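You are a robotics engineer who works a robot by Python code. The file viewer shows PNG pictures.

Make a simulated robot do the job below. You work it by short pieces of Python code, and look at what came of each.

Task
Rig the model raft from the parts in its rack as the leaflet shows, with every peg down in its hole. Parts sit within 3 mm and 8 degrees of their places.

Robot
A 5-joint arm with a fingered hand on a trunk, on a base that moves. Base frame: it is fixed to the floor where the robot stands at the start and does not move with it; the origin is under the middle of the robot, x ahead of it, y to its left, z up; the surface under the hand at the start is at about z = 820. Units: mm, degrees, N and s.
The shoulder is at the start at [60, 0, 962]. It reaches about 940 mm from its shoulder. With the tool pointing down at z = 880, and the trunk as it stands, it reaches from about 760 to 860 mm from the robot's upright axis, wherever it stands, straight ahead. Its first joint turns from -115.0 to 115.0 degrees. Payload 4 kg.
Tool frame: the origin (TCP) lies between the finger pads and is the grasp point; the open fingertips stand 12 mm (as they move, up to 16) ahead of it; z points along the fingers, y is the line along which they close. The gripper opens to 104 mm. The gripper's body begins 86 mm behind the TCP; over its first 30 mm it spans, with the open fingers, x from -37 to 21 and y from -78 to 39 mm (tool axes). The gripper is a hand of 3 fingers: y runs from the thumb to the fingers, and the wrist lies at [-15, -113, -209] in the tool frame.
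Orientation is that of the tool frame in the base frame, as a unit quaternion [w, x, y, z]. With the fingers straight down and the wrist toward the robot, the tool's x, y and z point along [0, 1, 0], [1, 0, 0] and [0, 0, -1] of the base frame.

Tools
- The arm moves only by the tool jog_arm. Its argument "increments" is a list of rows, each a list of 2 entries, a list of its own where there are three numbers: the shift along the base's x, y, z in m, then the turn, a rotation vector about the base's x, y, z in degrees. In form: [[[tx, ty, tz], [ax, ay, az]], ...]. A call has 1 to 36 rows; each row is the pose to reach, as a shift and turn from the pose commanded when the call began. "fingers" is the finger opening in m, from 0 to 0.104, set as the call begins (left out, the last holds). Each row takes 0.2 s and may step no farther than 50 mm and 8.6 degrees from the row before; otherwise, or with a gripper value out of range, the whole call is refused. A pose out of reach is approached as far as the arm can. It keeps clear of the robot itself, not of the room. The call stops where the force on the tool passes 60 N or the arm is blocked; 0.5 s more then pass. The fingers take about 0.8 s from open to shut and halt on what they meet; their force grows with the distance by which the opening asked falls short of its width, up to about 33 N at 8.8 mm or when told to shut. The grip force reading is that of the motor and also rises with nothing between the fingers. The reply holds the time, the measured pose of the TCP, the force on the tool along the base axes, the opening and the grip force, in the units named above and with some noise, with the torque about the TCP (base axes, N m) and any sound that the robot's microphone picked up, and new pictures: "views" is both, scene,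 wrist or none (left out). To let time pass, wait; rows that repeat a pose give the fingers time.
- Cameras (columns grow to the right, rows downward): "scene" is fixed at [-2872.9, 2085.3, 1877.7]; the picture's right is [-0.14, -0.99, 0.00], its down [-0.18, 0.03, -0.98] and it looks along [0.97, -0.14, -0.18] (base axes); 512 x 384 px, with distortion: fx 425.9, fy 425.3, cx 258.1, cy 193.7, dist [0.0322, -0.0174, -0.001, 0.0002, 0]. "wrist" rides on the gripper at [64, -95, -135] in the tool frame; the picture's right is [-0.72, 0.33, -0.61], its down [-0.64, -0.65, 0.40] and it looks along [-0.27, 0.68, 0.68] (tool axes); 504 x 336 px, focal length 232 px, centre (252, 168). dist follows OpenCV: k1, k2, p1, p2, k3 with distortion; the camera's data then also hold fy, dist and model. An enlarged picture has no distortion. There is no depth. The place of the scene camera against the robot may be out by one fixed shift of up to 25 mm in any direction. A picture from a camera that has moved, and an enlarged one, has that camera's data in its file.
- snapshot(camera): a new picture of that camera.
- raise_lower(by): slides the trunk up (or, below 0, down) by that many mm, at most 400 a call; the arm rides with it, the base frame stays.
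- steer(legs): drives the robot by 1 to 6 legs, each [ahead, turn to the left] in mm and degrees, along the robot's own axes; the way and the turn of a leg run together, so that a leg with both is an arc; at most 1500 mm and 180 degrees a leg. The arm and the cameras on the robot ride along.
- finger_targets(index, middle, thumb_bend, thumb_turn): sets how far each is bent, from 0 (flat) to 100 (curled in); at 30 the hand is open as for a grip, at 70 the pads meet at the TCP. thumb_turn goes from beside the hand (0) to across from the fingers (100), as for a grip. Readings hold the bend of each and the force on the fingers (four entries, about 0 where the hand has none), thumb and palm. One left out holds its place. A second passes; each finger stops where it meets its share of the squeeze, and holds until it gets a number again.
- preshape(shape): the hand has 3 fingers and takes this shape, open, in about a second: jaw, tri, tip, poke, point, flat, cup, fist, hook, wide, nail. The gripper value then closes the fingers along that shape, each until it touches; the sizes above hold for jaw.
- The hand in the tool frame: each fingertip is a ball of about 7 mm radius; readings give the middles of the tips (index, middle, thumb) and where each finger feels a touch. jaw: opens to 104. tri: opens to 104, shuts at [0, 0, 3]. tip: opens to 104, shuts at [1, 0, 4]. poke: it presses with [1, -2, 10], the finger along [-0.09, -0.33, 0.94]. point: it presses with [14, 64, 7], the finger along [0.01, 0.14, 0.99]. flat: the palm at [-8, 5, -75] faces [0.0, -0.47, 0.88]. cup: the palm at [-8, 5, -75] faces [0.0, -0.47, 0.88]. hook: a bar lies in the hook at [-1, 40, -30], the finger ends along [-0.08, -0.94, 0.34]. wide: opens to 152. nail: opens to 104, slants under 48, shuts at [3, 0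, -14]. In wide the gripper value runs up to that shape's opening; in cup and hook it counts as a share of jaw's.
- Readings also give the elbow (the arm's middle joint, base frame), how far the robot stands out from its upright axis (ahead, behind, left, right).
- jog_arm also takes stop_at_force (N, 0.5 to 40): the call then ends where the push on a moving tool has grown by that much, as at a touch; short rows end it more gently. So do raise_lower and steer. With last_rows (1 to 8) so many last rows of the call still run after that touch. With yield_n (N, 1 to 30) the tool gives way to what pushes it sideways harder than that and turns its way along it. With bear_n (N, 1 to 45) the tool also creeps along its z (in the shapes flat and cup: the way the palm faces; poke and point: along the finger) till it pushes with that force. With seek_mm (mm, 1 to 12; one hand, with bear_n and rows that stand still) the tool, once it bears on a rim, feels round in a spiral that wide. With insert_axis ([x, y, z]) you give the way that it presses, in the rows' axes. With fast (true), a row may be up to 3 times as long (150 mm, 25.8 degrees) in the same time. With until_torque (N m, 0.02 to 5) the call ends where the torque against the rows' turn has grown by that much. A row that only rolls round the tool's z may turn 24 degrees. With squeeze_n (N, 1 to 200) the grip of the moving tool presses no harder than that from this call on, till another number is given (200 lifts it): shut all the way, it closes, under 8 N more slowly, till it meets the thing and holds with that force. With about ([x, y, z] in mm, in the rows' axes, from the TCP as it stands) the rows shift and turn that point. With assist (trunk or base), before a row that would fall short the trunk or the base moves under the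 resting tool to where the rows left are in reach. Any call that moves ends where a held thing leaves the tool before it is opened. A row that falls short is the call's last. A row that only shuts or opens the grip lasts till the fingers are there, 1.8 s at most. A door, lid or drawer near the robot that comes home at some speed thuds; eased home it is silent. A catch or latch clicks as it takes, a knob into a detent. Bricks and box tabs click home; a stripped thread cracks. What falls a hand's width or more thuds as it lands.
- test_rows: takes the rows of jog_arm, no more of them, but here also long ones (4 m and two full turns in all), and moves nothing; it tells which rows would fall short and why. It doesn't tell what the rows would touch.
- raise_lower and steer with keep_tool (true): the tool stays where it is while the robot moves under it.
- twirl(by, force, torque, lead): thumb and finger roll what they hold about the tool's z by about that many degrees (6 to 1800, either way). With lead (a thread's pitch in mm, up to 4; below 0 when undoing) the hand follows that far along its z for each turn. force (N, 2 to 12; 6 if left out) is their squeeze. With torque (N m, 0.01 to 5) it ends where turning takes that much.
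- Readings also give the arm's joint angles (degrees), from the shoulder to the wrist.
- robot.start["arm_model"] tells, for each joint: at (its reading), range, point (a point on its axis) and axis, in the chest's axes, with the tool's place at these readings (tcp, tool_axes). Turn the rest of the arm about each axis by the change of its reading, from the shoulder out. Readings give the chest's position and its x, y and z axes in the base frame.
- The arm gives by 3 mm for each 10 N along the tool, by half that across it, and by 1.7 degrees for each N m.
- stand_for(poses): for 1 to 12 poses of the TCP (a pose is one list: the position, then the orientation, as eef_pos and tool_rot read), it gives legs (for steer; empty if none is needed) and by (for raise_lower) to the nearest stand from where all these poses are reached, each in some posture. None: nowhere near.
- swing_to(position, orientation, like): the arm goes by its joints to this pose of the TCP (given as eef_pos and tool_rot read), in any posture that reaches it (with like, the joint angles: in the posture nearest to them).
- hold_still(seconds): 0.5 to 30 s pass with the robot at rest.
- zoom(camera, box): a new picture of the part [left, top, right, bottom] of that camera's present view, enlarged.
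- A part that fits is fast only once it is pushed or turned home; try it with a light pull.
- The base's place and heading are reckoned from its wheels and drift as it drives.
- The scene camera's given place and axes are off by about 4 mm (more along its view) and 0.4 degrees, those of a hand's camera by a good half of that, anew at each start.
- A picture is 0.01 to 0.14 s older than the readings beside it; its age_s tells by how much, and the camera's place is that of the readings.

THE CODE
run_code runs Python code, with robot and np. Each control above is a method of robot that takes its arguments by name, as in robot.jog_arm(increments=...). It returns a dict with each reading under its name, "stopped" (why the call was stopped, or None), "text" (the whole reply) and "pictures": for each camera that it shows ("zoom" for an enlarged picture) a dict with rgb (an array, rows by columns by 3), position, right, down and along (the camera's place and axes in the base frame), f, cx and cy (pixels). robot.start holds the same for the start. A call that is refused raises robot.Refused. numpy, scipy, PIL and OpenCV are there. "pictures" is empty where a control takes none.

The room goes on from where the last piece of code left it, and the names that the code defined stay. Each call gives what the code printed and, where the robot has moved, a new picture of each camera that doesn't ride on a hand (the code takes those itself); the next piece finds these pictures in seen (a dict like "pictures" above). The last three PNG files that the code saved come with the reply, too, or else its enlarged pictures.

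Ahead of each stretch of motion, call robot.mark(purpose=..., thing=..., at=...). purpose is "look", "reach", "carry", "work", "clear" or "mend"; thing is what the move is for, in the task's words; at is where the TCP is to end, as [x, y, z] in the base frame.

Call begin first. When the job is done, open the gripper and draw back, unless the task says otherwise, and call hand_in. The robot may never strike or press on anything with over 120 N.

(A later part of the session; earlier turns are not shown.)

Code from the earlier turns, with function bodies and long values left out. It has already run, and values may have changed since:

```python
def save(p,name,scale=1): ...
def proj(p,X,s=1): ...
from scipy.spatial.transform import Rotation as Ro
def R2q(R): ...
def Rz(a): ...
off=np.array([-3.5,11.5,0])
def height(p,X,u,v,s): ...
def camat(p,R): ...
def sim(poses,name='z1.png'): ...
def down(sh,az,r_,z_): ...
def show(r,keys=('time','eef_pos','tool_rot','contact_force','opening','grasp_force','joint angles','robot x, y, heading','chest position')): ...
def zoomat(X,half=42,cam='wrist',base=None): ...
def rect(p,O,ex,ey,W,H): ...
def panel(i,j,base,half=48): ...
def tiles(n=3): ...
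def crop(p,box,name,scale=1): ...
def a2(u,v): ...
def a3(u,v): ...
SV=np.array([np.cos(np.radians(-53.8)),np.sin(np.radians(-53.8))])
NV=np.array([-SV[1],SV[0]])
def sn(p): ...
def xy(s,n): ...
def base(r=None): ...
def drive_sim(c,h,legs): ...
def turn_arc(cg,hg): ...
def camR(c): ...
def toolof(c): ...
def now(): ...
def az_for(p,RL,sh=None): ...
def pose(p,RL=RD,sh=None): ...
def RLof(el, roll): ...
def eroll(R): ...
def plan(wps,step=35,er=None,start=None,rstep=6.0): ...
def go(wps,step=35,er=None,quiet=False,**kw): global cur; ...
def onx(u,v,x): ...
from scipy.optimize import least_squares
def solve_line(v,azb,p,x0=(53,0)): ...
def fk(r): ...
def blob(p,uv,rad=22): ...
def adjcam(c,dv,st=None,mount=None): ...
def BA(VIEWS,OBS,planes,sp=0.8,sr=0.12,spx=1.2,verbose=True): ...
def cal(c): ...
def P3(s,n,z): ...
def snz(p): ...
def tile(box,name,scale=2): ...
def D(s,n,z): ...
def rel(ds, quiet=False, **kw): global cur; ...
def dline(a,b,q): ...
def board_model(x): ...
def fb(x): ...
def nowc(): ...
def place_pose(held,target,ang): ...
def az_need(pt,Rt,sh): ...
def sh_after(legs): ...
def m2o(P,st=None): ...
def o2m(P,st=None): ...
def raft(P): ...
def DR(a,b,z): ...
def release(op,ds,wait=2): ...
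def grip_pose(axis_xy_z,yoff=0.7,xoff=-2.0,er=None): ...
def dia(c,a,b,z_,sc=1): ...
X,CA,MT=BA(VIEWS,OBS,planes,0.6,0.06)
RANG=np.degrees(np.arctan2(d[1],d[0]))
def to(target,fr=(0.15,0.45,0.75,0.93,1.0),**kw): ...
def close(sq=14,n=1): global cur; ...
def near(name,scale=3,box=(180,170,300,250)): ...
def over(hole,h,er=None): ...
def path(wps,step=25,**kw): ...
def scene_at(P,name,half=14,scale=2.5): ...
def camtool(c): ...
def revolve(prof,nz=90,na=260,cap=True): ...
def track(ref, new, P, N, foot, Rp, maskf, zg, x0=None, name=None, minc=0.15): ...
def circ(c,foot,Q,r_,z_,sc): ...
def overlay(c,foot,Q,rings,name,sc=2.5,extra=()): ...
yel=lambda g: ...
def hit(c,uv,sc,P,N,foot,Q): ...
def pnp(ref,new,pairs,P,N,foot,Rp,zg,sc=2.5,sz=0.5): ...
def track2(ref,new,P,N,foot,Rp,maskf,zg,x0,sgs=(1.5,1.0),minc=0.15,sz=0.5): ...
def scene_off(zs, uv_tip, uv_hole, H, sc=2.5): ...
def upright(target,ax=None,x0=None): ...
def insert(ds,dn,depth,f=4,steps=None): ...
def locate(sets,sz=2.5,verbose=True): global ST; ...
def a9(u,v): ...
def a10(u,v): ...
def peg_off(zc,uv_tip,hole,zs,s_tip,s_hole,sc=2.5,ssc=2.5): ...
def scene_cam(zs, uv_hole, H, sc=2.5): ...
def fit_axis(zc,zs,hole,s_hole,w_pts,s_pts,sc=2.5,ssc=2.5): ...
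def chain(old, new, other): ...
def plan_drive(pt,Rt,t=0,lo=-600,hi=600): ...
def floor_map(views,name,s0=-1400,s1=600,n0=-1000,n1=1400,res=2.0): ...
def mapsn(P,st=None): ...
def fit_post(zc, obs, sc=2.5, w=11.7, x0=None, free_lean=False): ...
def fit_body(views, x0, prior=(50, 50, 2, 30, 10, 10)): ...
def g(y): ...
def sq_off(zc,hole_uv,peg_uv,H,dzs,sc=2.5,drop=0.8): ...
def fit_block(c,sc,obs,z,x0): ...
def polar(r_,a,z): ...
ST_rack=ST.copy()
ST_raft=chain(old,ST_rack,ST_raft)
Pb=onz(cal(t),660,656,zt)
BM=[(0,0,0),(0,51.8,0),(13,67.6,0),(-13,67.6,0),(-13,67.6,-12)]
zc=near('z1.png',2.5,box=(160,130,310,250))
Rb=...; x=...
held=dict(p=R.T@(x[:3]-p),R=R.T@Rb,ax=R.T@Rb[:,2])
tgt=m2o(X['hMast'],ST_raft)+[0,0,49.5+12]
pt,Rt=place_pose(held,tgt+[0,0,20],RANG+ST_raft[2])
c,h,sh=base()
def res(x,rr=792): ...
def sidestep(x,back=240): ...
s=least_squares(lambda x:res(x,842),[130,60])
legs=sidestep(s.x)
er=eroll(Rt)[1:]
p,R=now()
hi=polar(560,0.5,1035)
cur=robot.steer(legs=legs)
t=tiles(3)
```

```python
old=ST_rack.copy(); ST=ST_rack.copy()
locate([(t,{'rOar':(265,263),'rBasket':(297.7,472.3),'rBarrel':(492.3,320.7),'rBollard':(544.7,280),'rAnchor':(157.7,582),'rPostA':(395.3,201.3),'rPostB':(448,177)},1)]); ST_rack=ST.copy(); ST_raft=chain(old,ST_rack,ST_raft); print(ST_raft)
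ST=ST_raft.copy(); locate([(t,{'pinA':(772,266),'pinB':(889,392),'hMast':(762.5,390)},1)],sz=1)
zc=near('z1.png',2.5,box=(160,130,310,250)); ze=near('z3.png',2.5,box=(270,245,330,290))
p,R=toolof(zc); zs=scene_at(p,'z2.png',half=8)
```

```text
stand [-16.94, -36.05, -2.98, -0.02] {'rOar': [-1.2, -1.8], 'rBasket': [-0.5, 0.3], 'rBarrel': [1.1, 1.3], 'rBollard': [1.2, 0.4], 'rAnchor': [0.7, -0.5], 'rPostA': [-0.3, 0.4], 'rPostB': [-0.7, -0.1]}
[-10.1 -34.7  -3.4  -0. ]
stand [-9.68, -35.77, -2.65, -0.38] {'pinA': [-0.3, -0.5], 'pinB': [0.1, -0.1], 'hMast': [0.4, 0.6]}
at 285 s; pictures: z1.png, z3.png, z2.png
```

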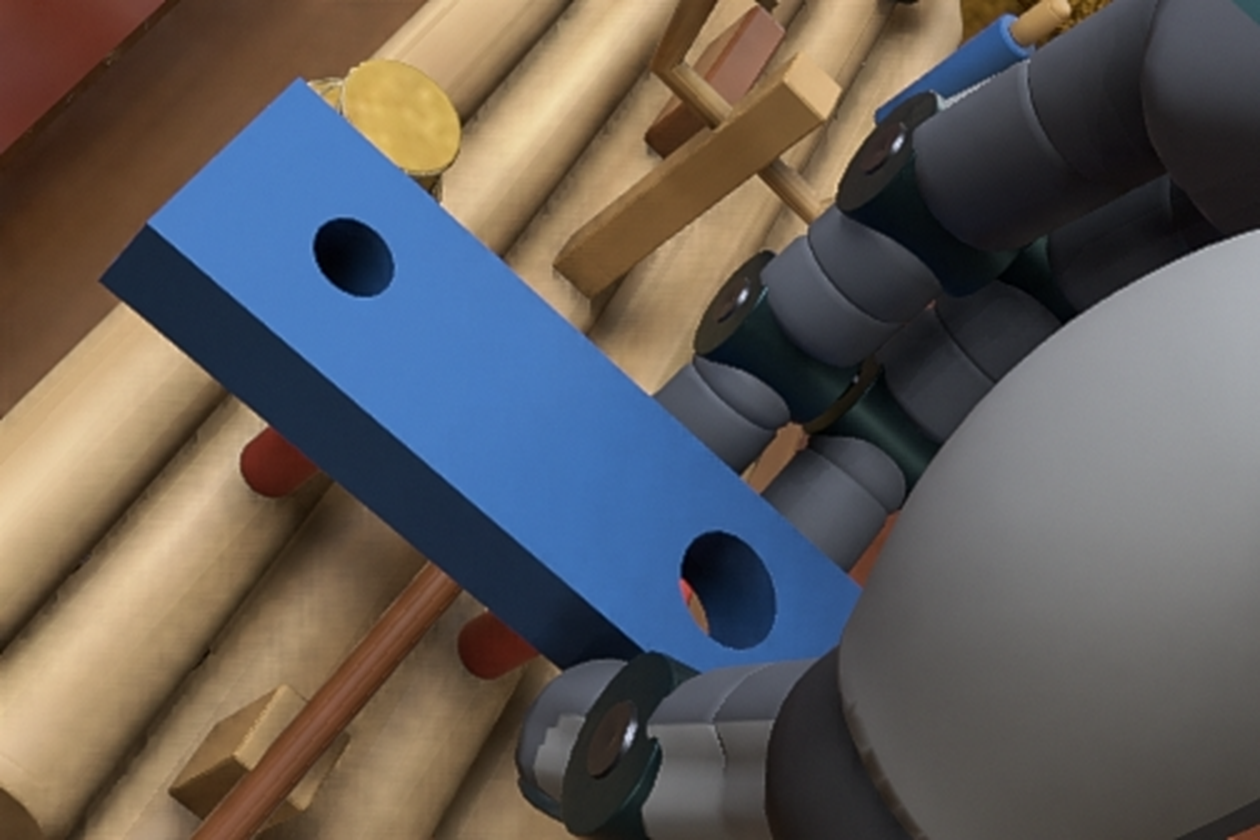

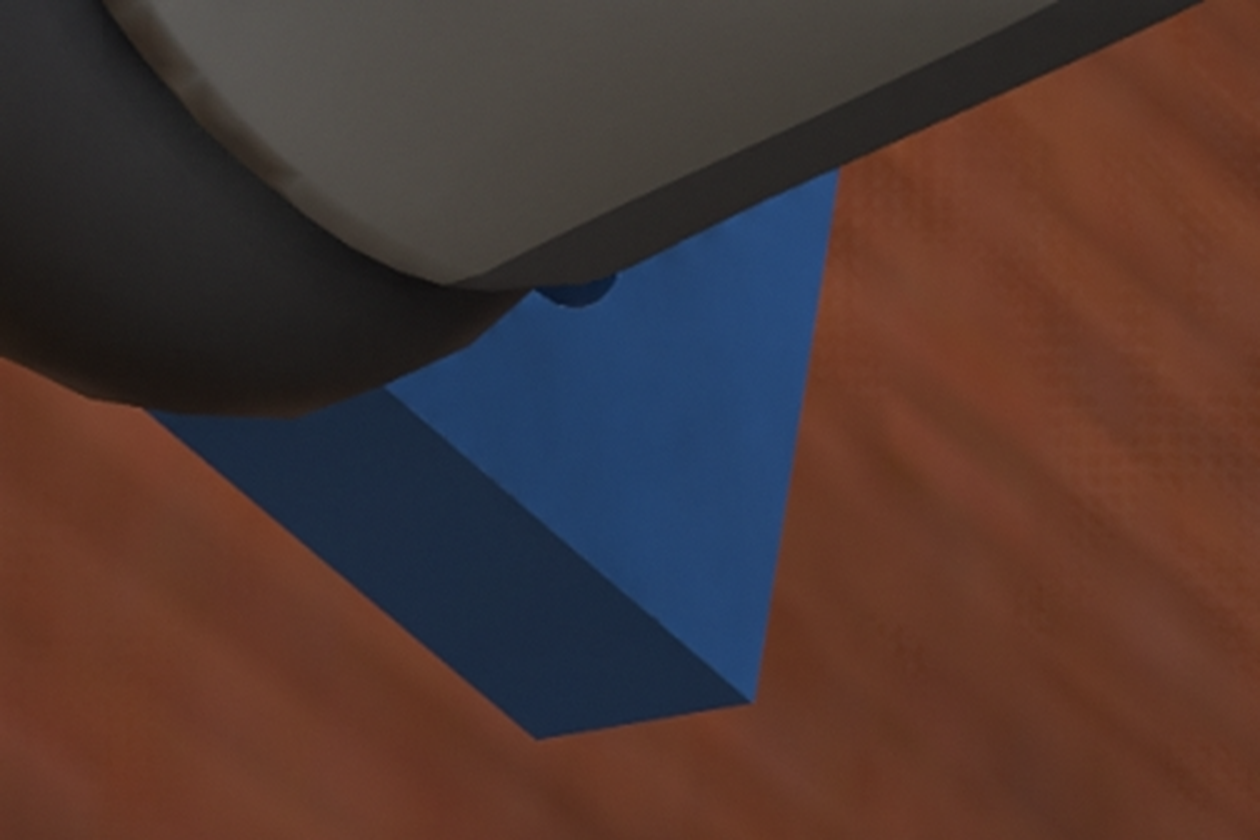

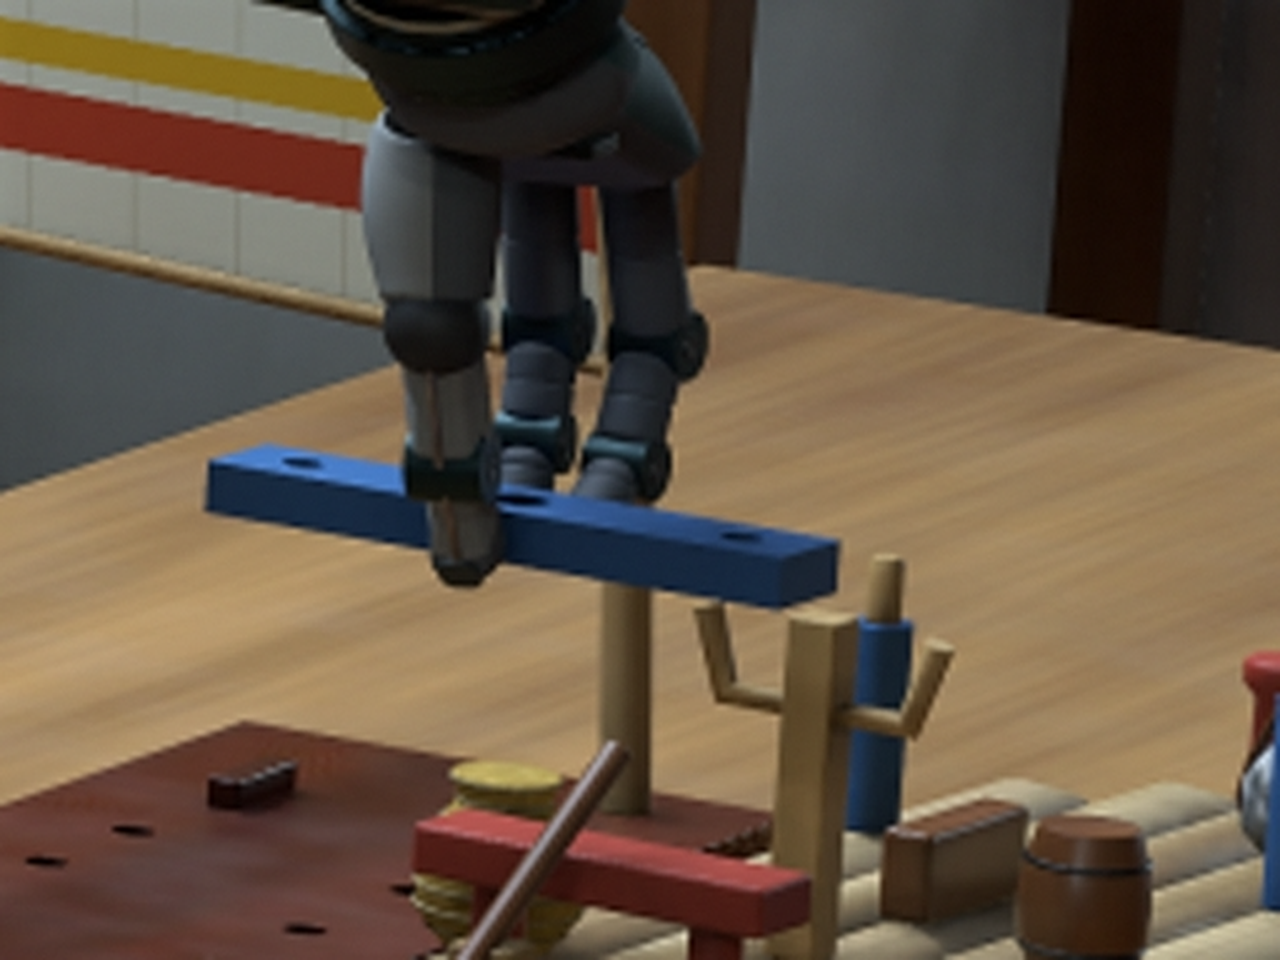

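```python
ST_raft=ST.copy(); ST_raft[2]=-3.05; ST=ST_raft.copy()
def fit2(wv,sv,x0,prior,st=None):
    # wv: wrist views [(pic,scale,obs,sigma)], sv: (pic,scale,obs,sigma) of the scene camera, whose picture may be shifted
    st=ST_raft if st is None else st
    def Rb(x): return Ro.from_rotvec(np.radians(x[4])*np.r_[NV,0]-np.radians(x[5])*np.r_[SV,0]).as_matrix()@Rz(x[3])
    def f(x):
        r=[np.ravel([(proj(cal(c),x[:3]+Rb(x)@np.array(m,float),sc)-uv)/sg for m,uv in ob]) for c,sc,ob,sg in wv]
        if sv:
            c,sc,ob,sg=sv; e=np.array([(proj(c,o2m(x[:3]+Rb(x)@np.array(m,float),st)-off,sc)-uv)/sg for m,uv in ob]); r.append((e-e.mean(0)).ravel())
        return np.r_[np.concatenate(r),(x-x0)/np.array(prior)]
    s=least_squares(f,x0); x=s.x; cov=np.sqrt(np.diag(np.linalg.inv(s.jac.T@s.jac)))
    print('at',snz(x[:3]),'heading',round(x[3],2),'lean s,n',x[4:].round(1),'+-',cov.round(1),'res',s.fun[:-6].round(1)); return x,Rb(x)
p,R=toolof(zc)
wv=[(zc,2.5,list(zip(BM,[(728.5,589.5),(354,257),(301,77),(148,222),(99,281)])),2),(ze,2.5,[((-13,-67.6,0),(754,703)),((-13,-67.6,-12),(537,741))],6)]
sv=(zs,2.5,[((-13,67.6,0),(209,461)),((13,67.6,0),(268,444)),((-13,-67.6,0),(783,558)),((13,-67.6,0),(839,540)),((-13,67.6,-12),(205,512)),((-13,-67.6,-12),(779,608)),((13,-67.6,-12),(836,591))],2)
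x0=np.r_[p[:2],p[2]+2.5,-59,0,0]
fit2(wv,None,x0,(50,50,3,5,3,3))
x,Rb=fit2(wv,sv,x0,(50,50,3,5,3,3))
held=dict(p=R.T@(x[:3]-p),R=R.T@Rb,ax=R.T@Rb[:,2]); print(held['p'],eroll(R))
tgt=m2o(X['hMast'],ST_raft)+[0,0,49.5+12]
pt,Rt=place_pose(held,tgt+[0,0,20],RANG+ST_raft[2]); print(snz(pt),eroll(Rt))
c,h,sh=base(); print('now',mapsn(c),h-ST_raft[2]+53.8,'az need here',az_need(pt,Rt,sh),'r',np.linalg.norm(pt[:2]-sh))
```

```text
at [ 320.6  104.5 1039.1] heading -60.27 lean s,n [-0.1  0.6] +- [0.1 0.2 0.3 0.3 0.8 0.4] res [ 0.4 -0.6  0.2 -0.3  0.2  0.3 -0.2  0.1 -0.3  0.3  0.   0.  -0.4  0.2]
at [ 320.4  104.5 1039.3] heading -59.99 lean s,n [-0.1  0.4] +- [0.1 0.2 0.3 0.1 0.5 0.2] res [ 0.9 -0.4  0.3 -0.2 -0.1  0.1 -0.3  0.5 -0.8  0.7  0.4 -0.5 -0.2 -0.4  1.1 -0.5  1.4 -0.4 -1.7 -0.5 -0.3 -0.3  1.5 -0.1 -1.4  1.1 -0.6  0.7]
[-1.7 -1.1 -4.1] (np.float64(-57.04762417431328), np.float64(49.276768625868584), 0.052493627132539515)
[600.2  77.6 987.1] (np.float64(-56.925457504287216), np.float64(49.416868731133235), 0.6431923892131058)
now [-320.7  112.1] 0.8721994333590501 az need here -0.9363617429937818 r 839.9437713759089
at 285 s; pictures: none, as the robot has not moved
```

```python
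leg=[37.,-9.]
s_,c_,h_=sh_after([leg]); print(mapsn(c_),az_need(pt,Rt,s_),np.linalg.norm(pt[:2]-s_))
cur=robot.steer(legs=[leg]); show(cur)
er=eroll(Rt)[1:]; p,R=now(); c,h,sh=base(); print(np.linalg.norm(pt[:2]-sh),az_need(pt,Rt,sh))
hov=pt+[0,0,6]
robot.mark(purpose='carry',thing='blue bench',at=[float(x) for x in pt-[0,0,20]])
go([p*0.45+hov*0.55+[0,0,12],hov+D(-25,0,12),hov],step=32,er=er)
t=tiles(3); save(t,'w.png',1)
zc=near('z1.png',2.5,box=(145,130,325,250)); zs=scene_at(tgt,'z2.png',half=8)
```

```text
[-283.8  109.7] -0.1453627182692827 803.7465555832209
stopped: None | time=286.5 eef_pos=[524.7, 40.4, 1034.0] tool_rot=[0.031, 0.978, 0.206, 0.009] contact_force=[0.4, 0.1, 0.2] opening=22.0 grasp_force=5.4 joint angles=[0.9, 14.5, 0.0, 110.9, 0.0, 13.9, 0.3] robot x, y, heading=[256.7, 597.6, -64.7] chest position=[257.4, 598.7, 1090.1]
802.4064564897642 -0.1275931796612042
stopped: None | time=289.4 eef_pos=[731.8, -119.1, 991.9] contact_force=[0.0, 0.0, 0.5] opening=21.8 grasp_force=5.0 finger forces=[2.0, 2.7, 0.1, 0.0, 4.8, 0.1]
   tool [ 732.3 -120.4  993.2] err [0.2 0.1 0.1] az/el/roll [-57.09, 49.73, 0.61] rows 12
at 289 s; pictures: scene, w.png, z1.png, z2.png
```

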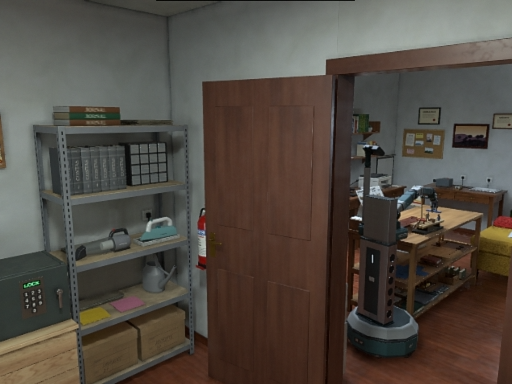

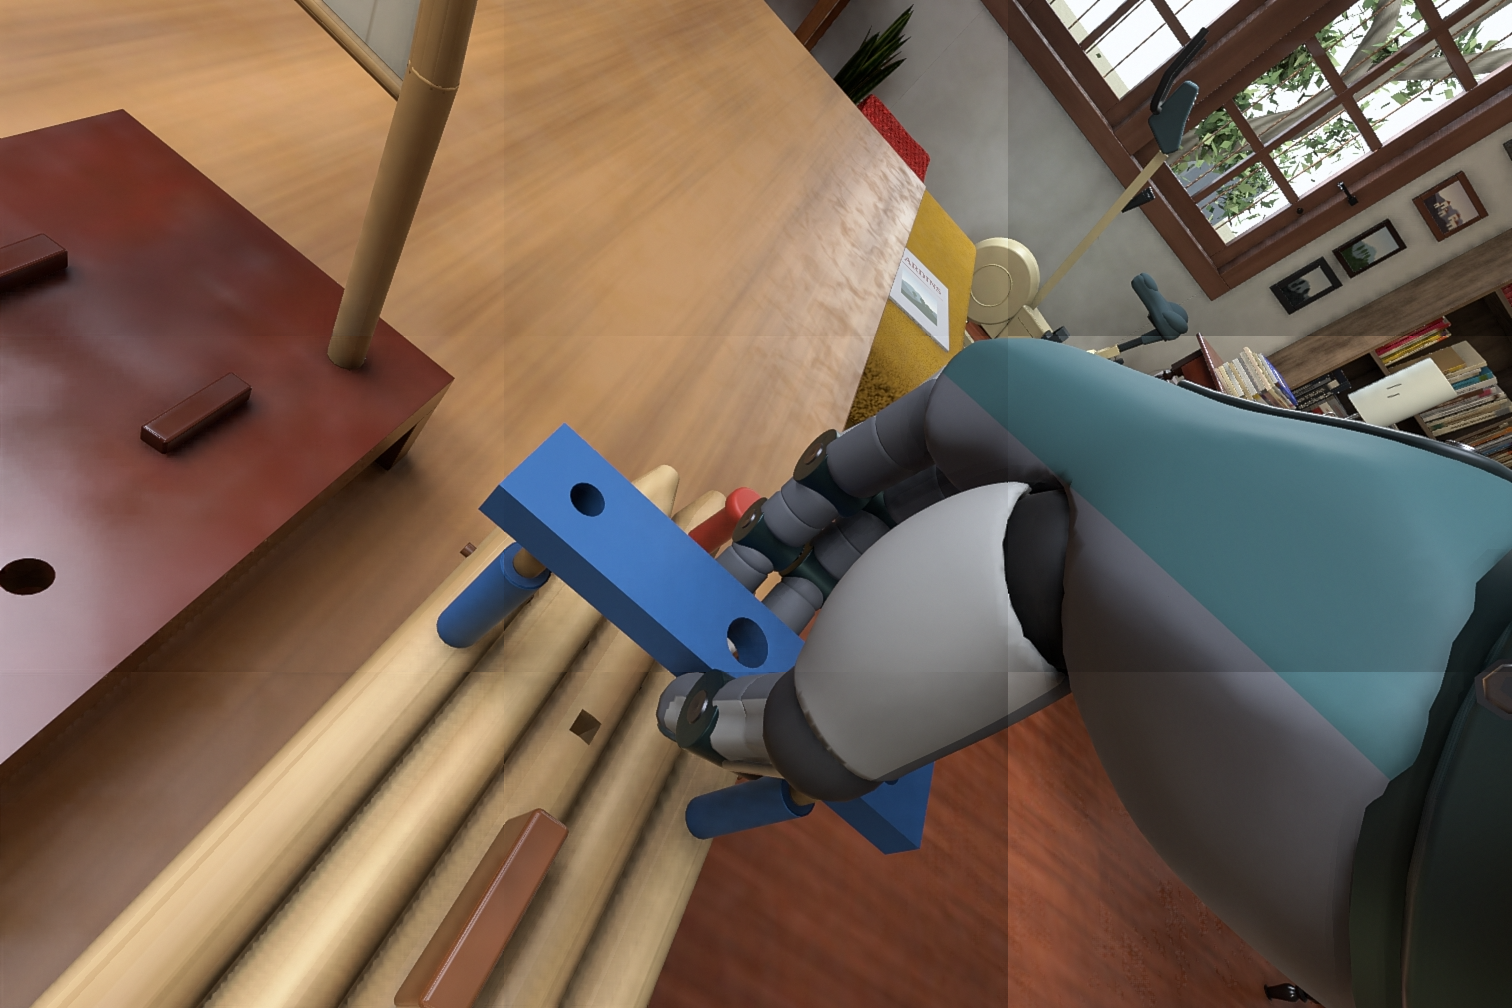

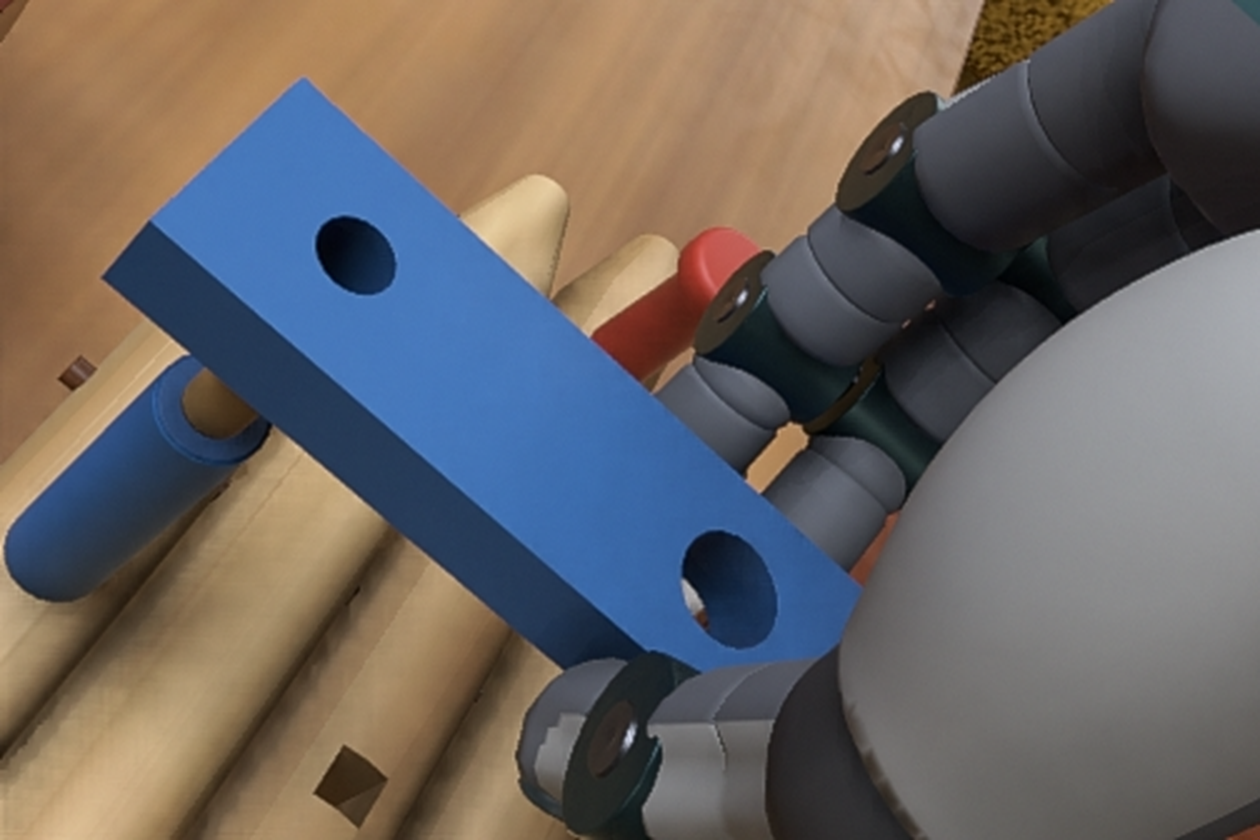

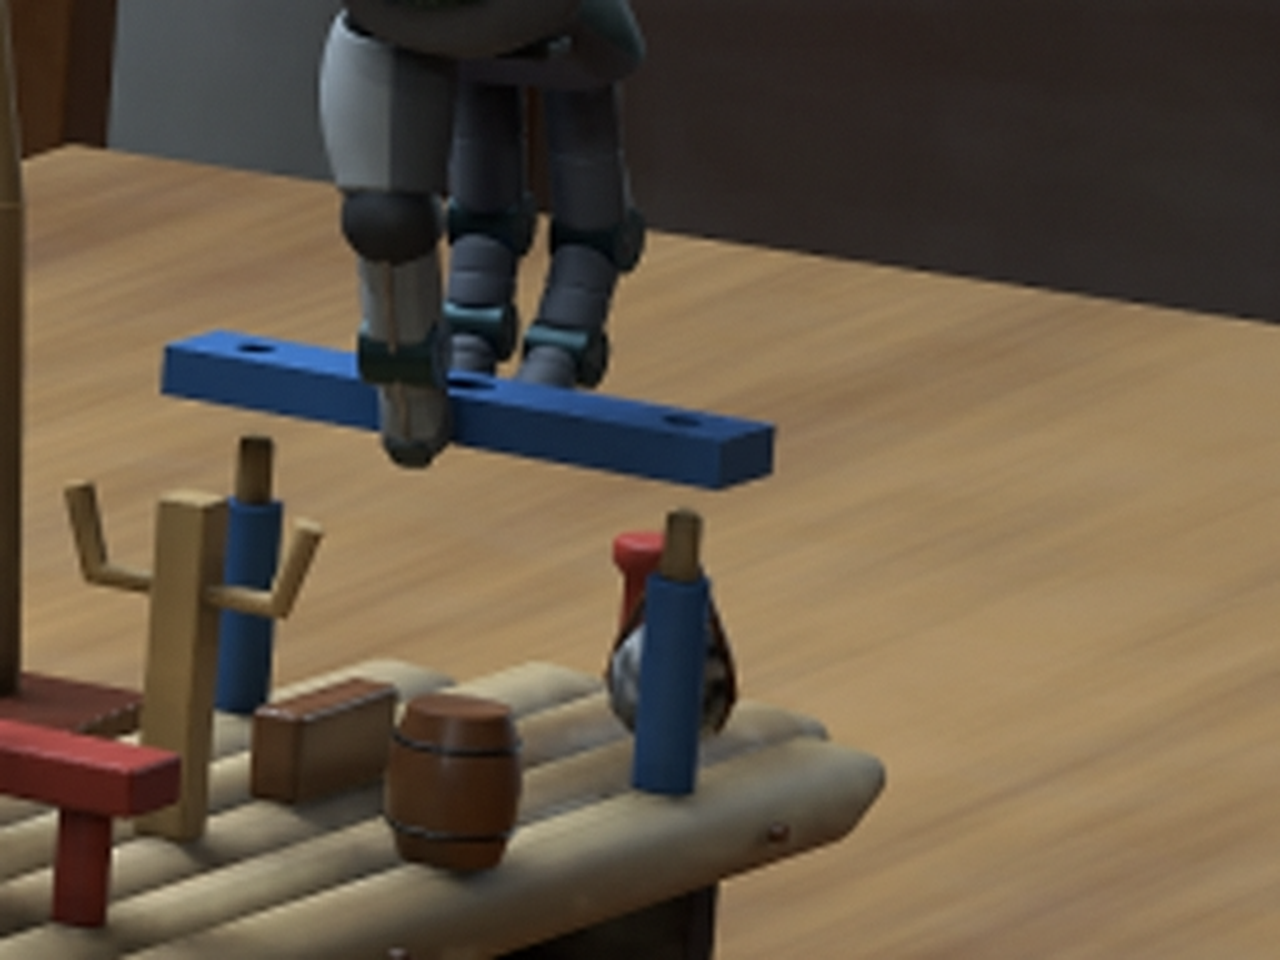

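```python
ze=near('z3.png',2.5,box=(222,240,318,304))
```

```text
at 289 s; pictures: z3.png
```

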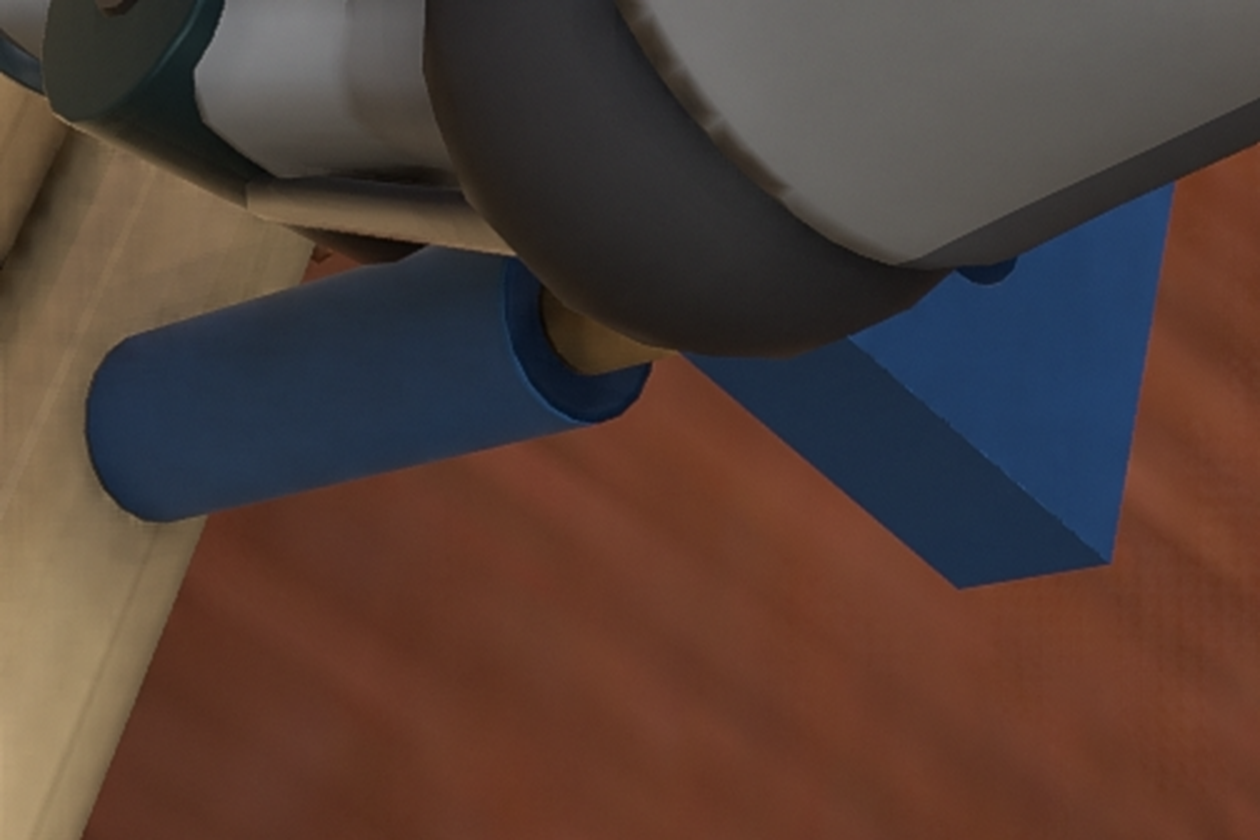

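```python
def bench_fit(wb,wr,sb,sr,zs,x0b,x0r):
    def Rb(x): return Ro.from_rotvec(np.radians(x[4])*np.r_[NV,0]-np.radians(x[5])*np.r_[SV,0]).as_matrix()@Rz(x[3])
    B=lambda x,m:x[:3]+Rb(x)@np.array(m,float)
    Rf=lambda x,m:x[6:9]+Rz(x[9])@np.array(m,float)
    def f(x):
        r=[np.ravel([(proj(cal(c),F(x,m),sc)-uv)/sg for m,uv in ob]) for F,wv in ((B,wb),(Rf,wr)) for c,sc,ob,sg in wv]
        e=np.array([(proj(zs,o2m(F(x,m),ST_raft)-off,2.5)-uv)/1.5 for F,ob in ((B,sb),(Rf,sr)) for m,uv in ob]); r.append((e-e.mean(0)).ravel())
        return np.r_[np.concatenate(r),x[4]/1,x[5]/1]
    s=least_squares(f,np.r_[x0b,x0r]); x=s.x; cov=np.sqrt(np.diag(np.linalg.inv(s.jac.T@s.jac)))
    print('bench',snz(x[:3]),x[3:6].round(2),'raft',snz(x[6:9]),x[9].round(2),'+-',cov.round(2).tolist()); print(s.fun.round(1))
    for sg in (1,-1): print('hole-pin',np.round(snz(B(x,(0,sg*51.8,-12)))-snz(Rf(x,(0,sg*51.9,65))),2).tolist())
    return x
wb=[(zc,2.5,list(zip(BM,[(730,589),(356,255),(303,77),(150,219),(102,277)])),2),(ze,2.5,[((-13,-67.6,0),(1111,563)),((-13,-67.6,-12),(959,589))],4)]
wr=[(zc,2.5,[((0,51.9,49.5),(211,410)),((0,51.9,0.5),(53,551)),((0,0,-0.8),(351,786))],2.5),(ze,2.5,[((0,-51.9,49.5),(578,322)),((0,-51.9,0.5),(158,429.5))],5)]
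sb=[((0,51.8,0),(256,348)),((0,-51.8,0),(682,419)),((-13,67.6,0),(165,348)),((-13,-67.6,0),(721,442)),((13,-67.6,0),(775,425)),((-13,67.6,-12),(161,393)),((-13,-67.6,-12),(718,490))]
sr=[((0,51.9,65),(257,439)),((0,-51.9,65),(684,512)),((0,-51.9,0),(665,789)),((0,-51.9,49.5),(678,578)),((0,51.9,49.5),(254,502))]
p,R=toolof(zc)
xx=bench_fit(wb,wr,sb,sr,zs,np.r_[p+R@held['p'],-60,0,0],np.r_[m2o(X['hMast']),-60.3])
```

```text
bench [598.8  76.2 997.3] [-60.8   0.    0.1] raft [599.6  74.6 910.2] -60.26 +- [0.1, 0.17, 0.23, 0.12, 0.47, 0.13, 0.14, 0.2, 0.27, 0.17]
[ 0.4 -0.6 -0.  -0.2  0.2 -0.9 -0.6  0.6 -1.3  1.2  0.4 -0.3 -0.2 -0.2 -0.1 -0.3  1.6  1.   0.3  1.6  0.1 -1.6  0.7 -0.3  1.7 -0.  -0.5  1.3  1.7 -2.1 -0.8
 -1.  -0.3 -0.5  2.   0.8 -1.4  0.8  0.8 -0.1 -0.5  1.6 -2.3 -2.   0.   0.8 -0.4  0.4  0.   0.1]
hole-pin [-0.32, 1.36, 9.9]
hole-pin [-1.2, 1.67, 10.18]
at 289 s; pictures: none, as the robot has not moved
```

```python
rel([D(0.5,-1,-2.5),D(0.75,-1.5,-6),D(0.75,-1.5,-8.2),D(0.75,-1.5,-8.2)],stop_at_force=2.5)
zc=near('z1.png',2.5,box=(145,130,325,250)); zs=scene_at(tgt,'z2.png',half=8); ze=near('z3.png',2.5,box=(222,240,318,304))
```

```text
stopped: None | time=290.3 contact_force=[0.4, -0.8, 0.3] opening=21.8 grasp_force=4.5 finger forces=[2.0, 2.8, 0.0, 0.0, 4.8, 0.0]
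   tool snz [600.1  75.4 985. ] moved [-0.1 -2.4 -8.2] az/el/roll [-57.28, 49.66, 0.47]
at 290 s; pictures: scene, z1.png, z2.png, z3.png
```

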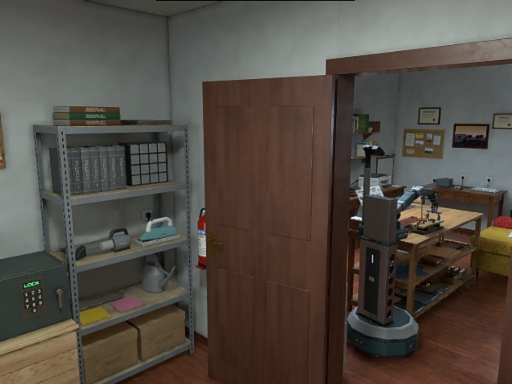

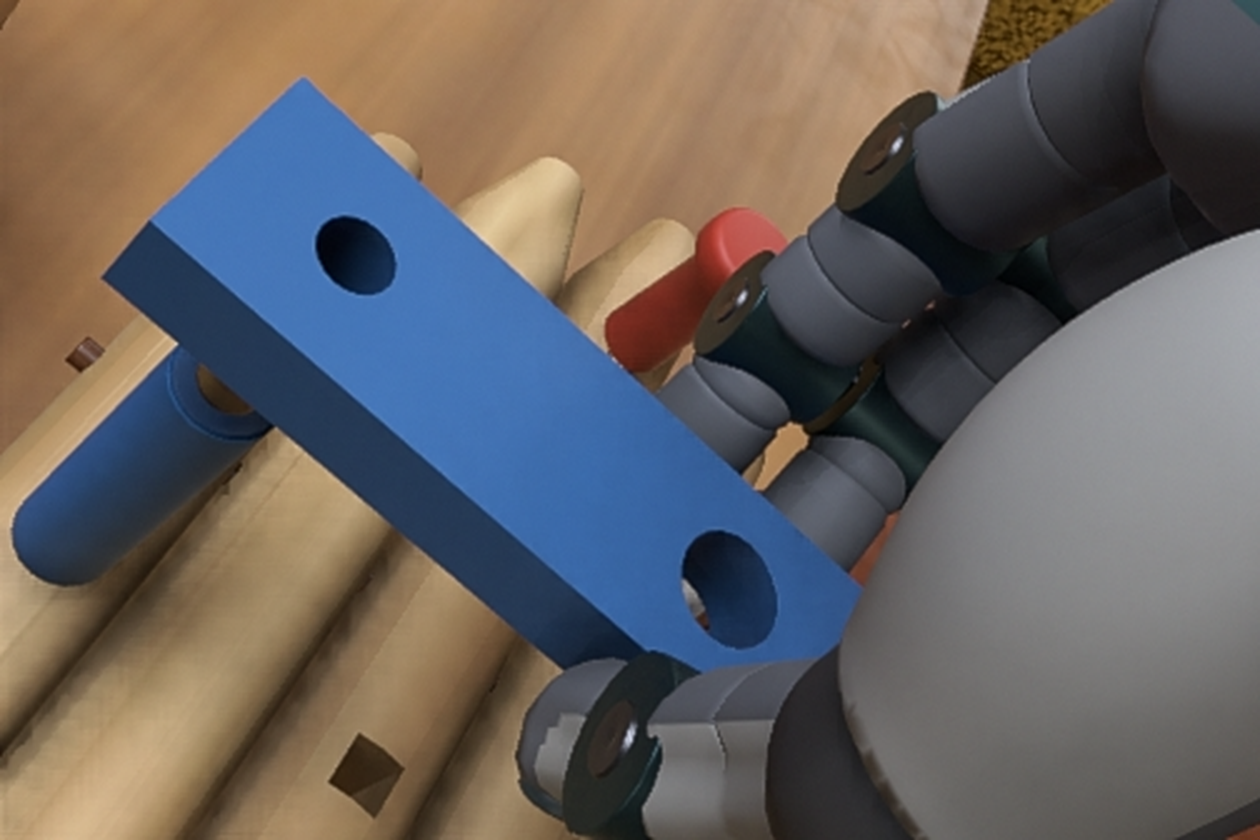

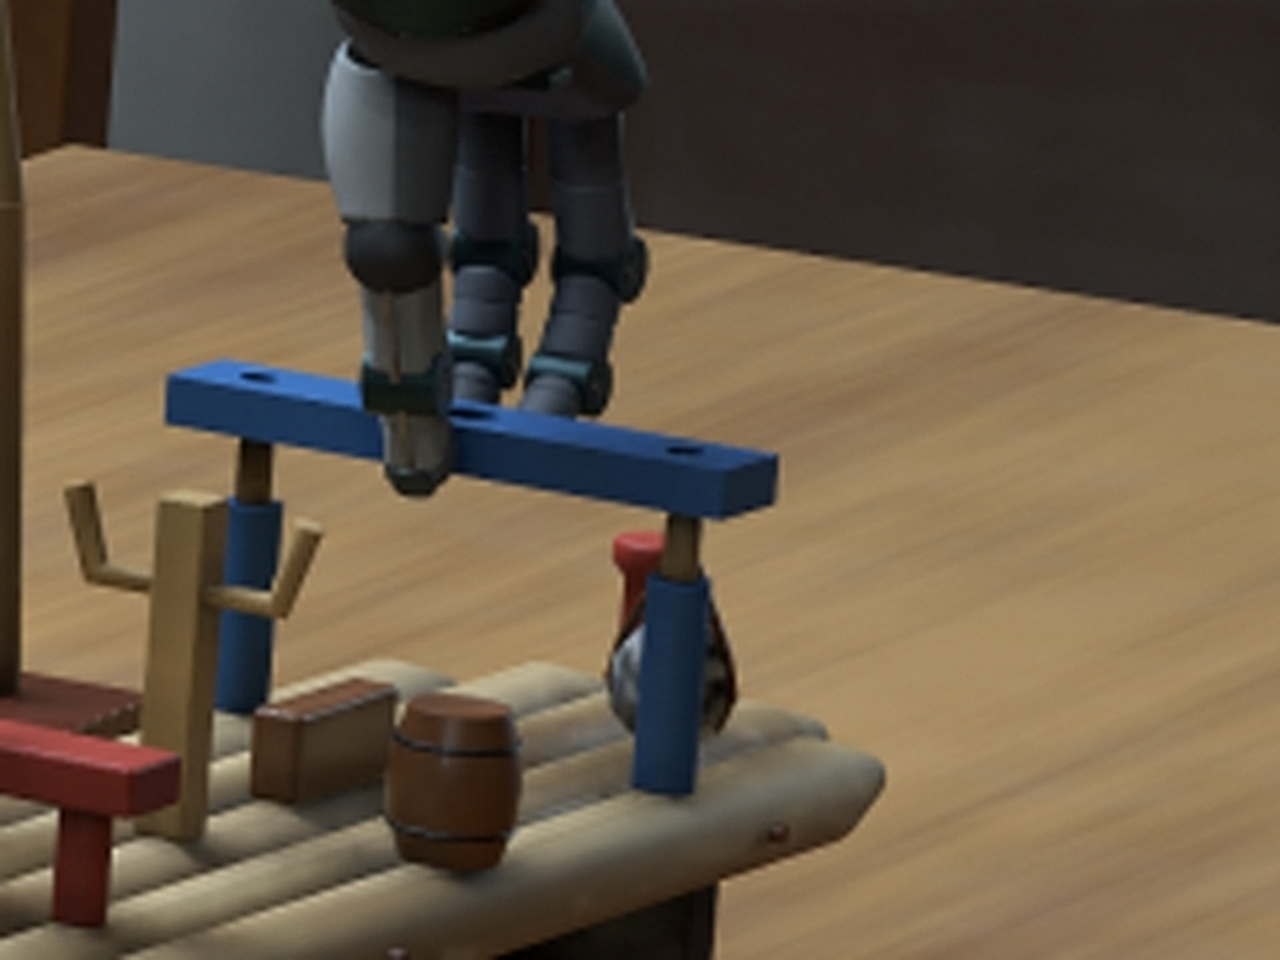

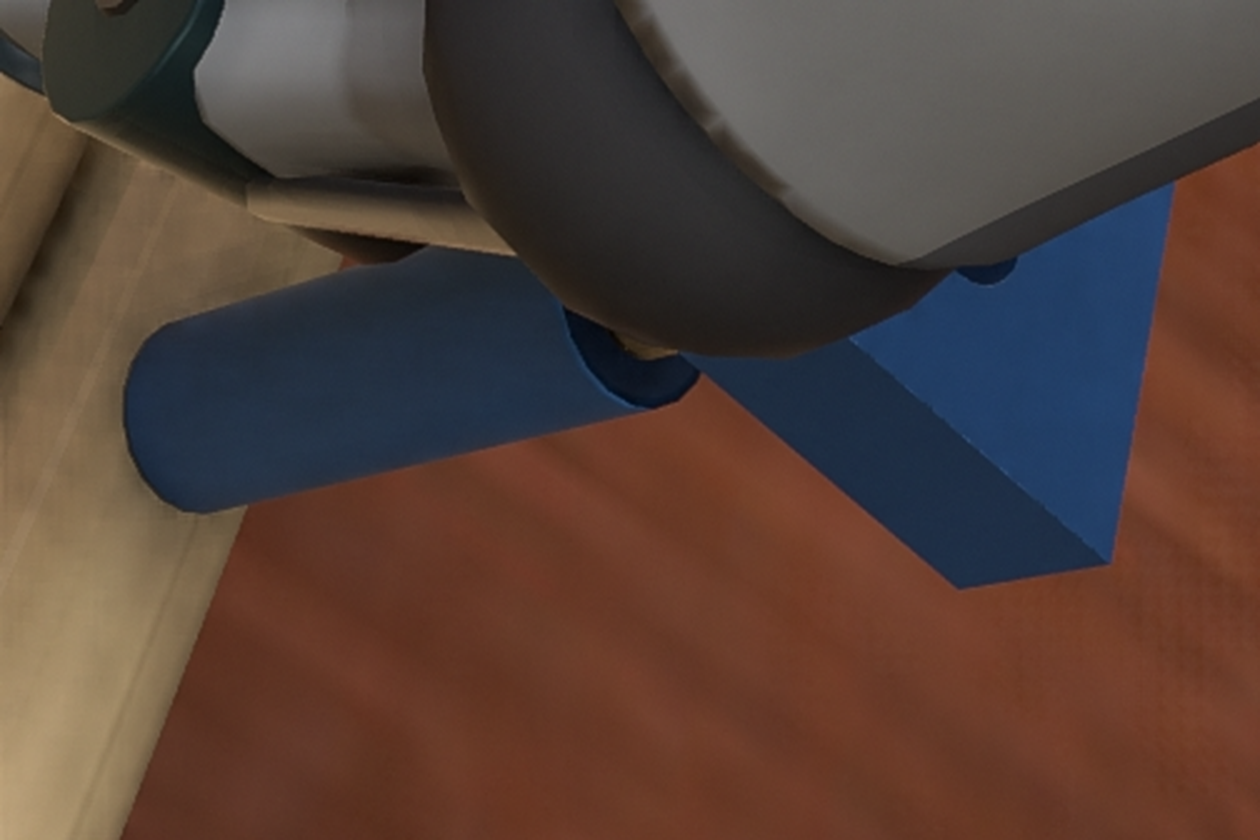

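```python
wb=[(zc,2.5,list(zip(BM,[(730,589),(356,255),(303,77),(150,219),(102,277)])),2),(ze,2.5,[((-13,-67.6,0),(1111,563)),((-13,-67.6,-12),(959,589))],4)]
wr=[(zc,2.5,[((0,51.9,49.5),(227,384)),((0,51.9,0.5),(61,534)),((0,0,-0.8),(366,775))],2.5),(ze,2.5,[((0,-51.9,49.5),(635,303)),((0,-51.9,0.5),(196,417))],5)]
sb=[((0,51.8,0),(259,377)),((0,-51.8,0),(685,449)),((-13,67.6,0),(168,377)),((-13,-67.6,0),(725,472)),((13,-67.6,0),(779,455)),((-13,67.6,-12),(165,423)),((-13,-67.6,-12),(721,520))]
p,R=toolof(zc)
xx=bench_fit(wb,wr,sb,sr,zs,np.r_[p+R@held['p'],-60,0,0],np.r_[m2o(X['hMast']),-60.3])
```

```text
bench [598.7  73.8 989.1] [-60.8   0.    0.2] raft [598.8  73.3 909.2] -60.24 +- [0.1, 0.17, 0.23, 0.12, 0.47, 0.13, 0.14, 0.2, 0.27, 0.17]
[ 0.4 -0.5  0.  -0.2  0.1 -0.9 -0.5  0.7 -1.3  1.2  0.4 -0.4 -0.3 -0.3 -0.4 -0.2  1.6  0.6  0.3  1.4  0.1 -1.3  0.9 -0.2  1.9  0.2 -0.2  1.3  2.  -1.9 -1.2
 -1.  -0.7 -0.5  1.6  0.4 -1.2  0.8  0.7 -0.2 -0.4  1.6 -2.2 -1.9  0.1  0.9 -0.5  0.3  0.   0.2]
hole-pin [0.45, 0.3, 2.79]
hole-pin [-0.55, 0.62, 3.12]
at 290 s; pictures: none, as the robot has not moved
```

```python
insert(0.05,-0.5,10,f=2.5,steps=[1,2.3,3.5,4.6,5.8,7.5,10])
zc=near('z1.png',2.5,box=(145,130,325,250)); zs=scene_at(tgt,'z2.png',half=8)
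```

```text
stopped: None | time=292.1 contact_force=[-0.4, 0.1, 0.1] opening=21.8 grasp_force=5.0 finger forces=[2.0, 2.8, 0.0, 0.1, 4.8, 0.0]
   tool snz [600.5  74.8 974.9] moved [  0.3  -0.6 -10.2] az/el/roll [-57.34, 49.67, 0.4]
at 292 s; pictures: scene, z1.png, z2.png
```

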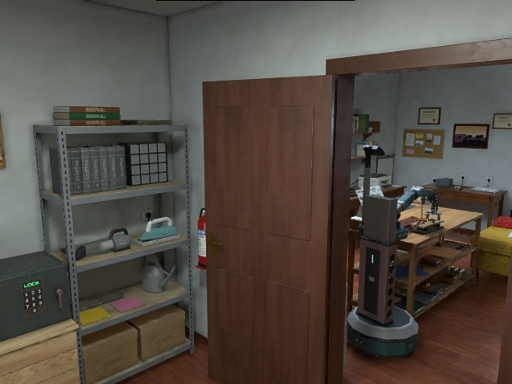

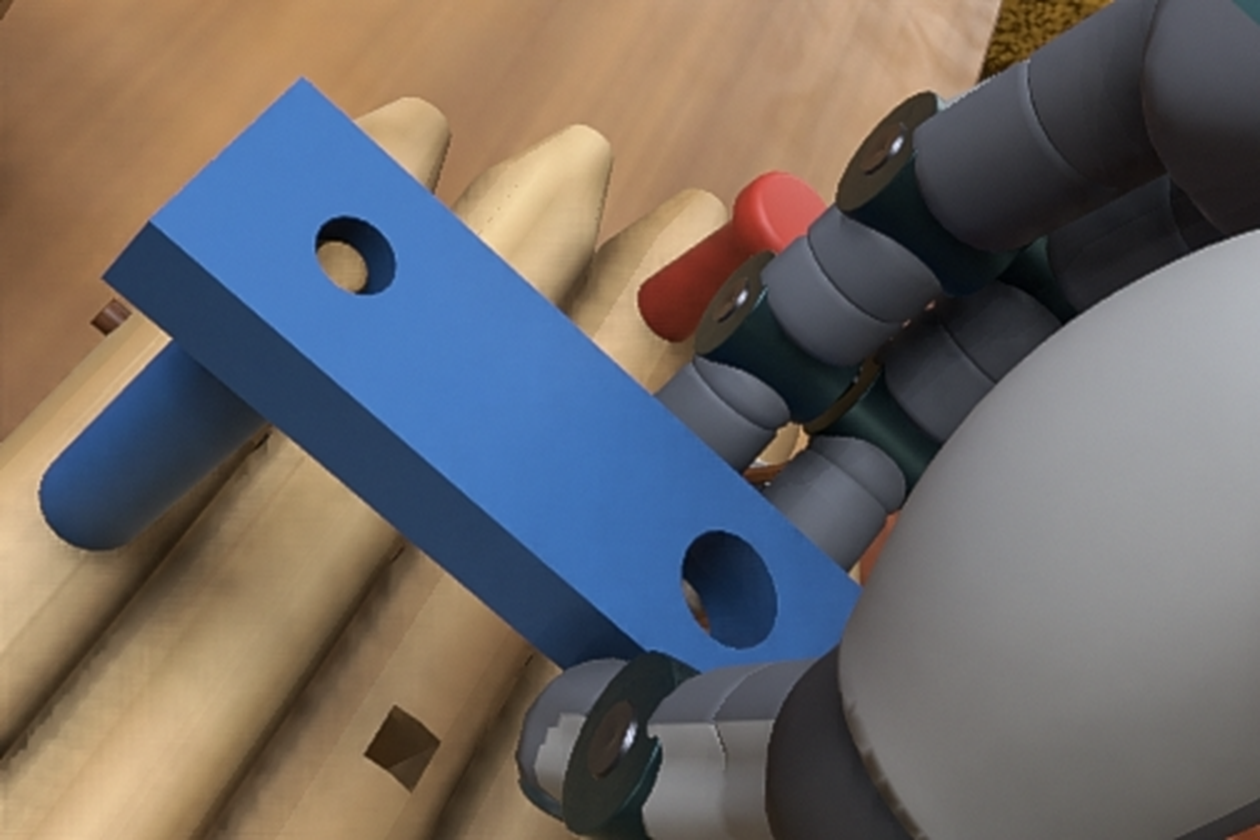

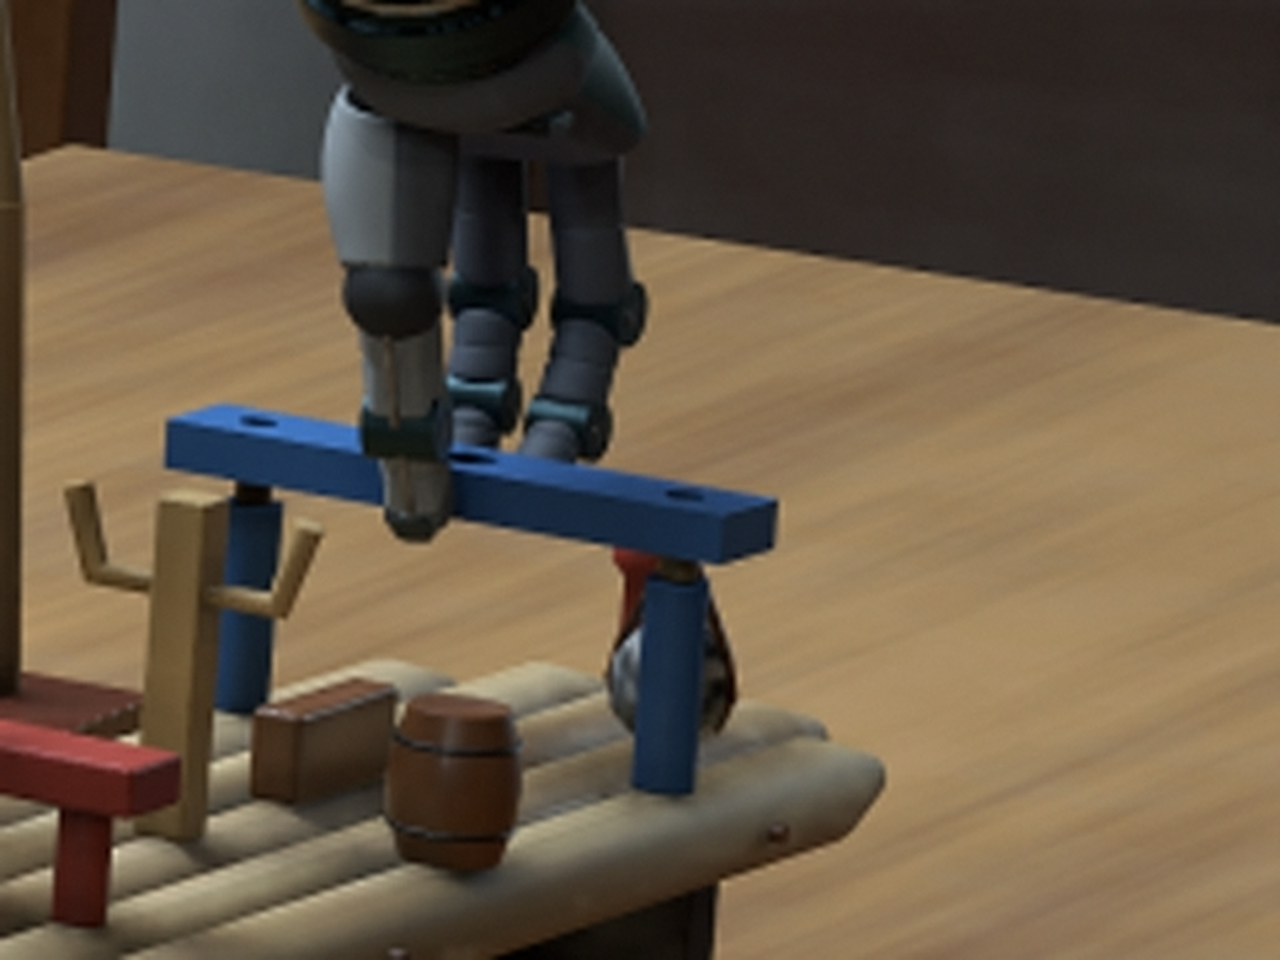

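```python
insert(0,0,10.5,f=2.5,steps=[2.5,5,6.5,7.5,8.3,9,9.7,10.5])
zc=near('z1.png',2.5,box=(145,130,325,250)); zs=scene_at(tgt,'z2.png',half=8)
```

```text
stopped: stopped in row 8: the force on the tool changed by as much as was asked; the commanded pose now lies on the row's line, as far along as the tool got | time=294.4 contact_force=[0.2, 0.0, 1.0] opening=21.9 grasp_force=5.1 finger forces=[2.0, 3.3, 0.0, 0.1, 5.3, 0.1]
   tool snz [600.9  75.5 966.5] moved [ 0.5  0.7 -8.4] az/el/roll [-57.27, 49.62, 0.48]
at 294 s; pictures: scene, z1.png, z2.png
```

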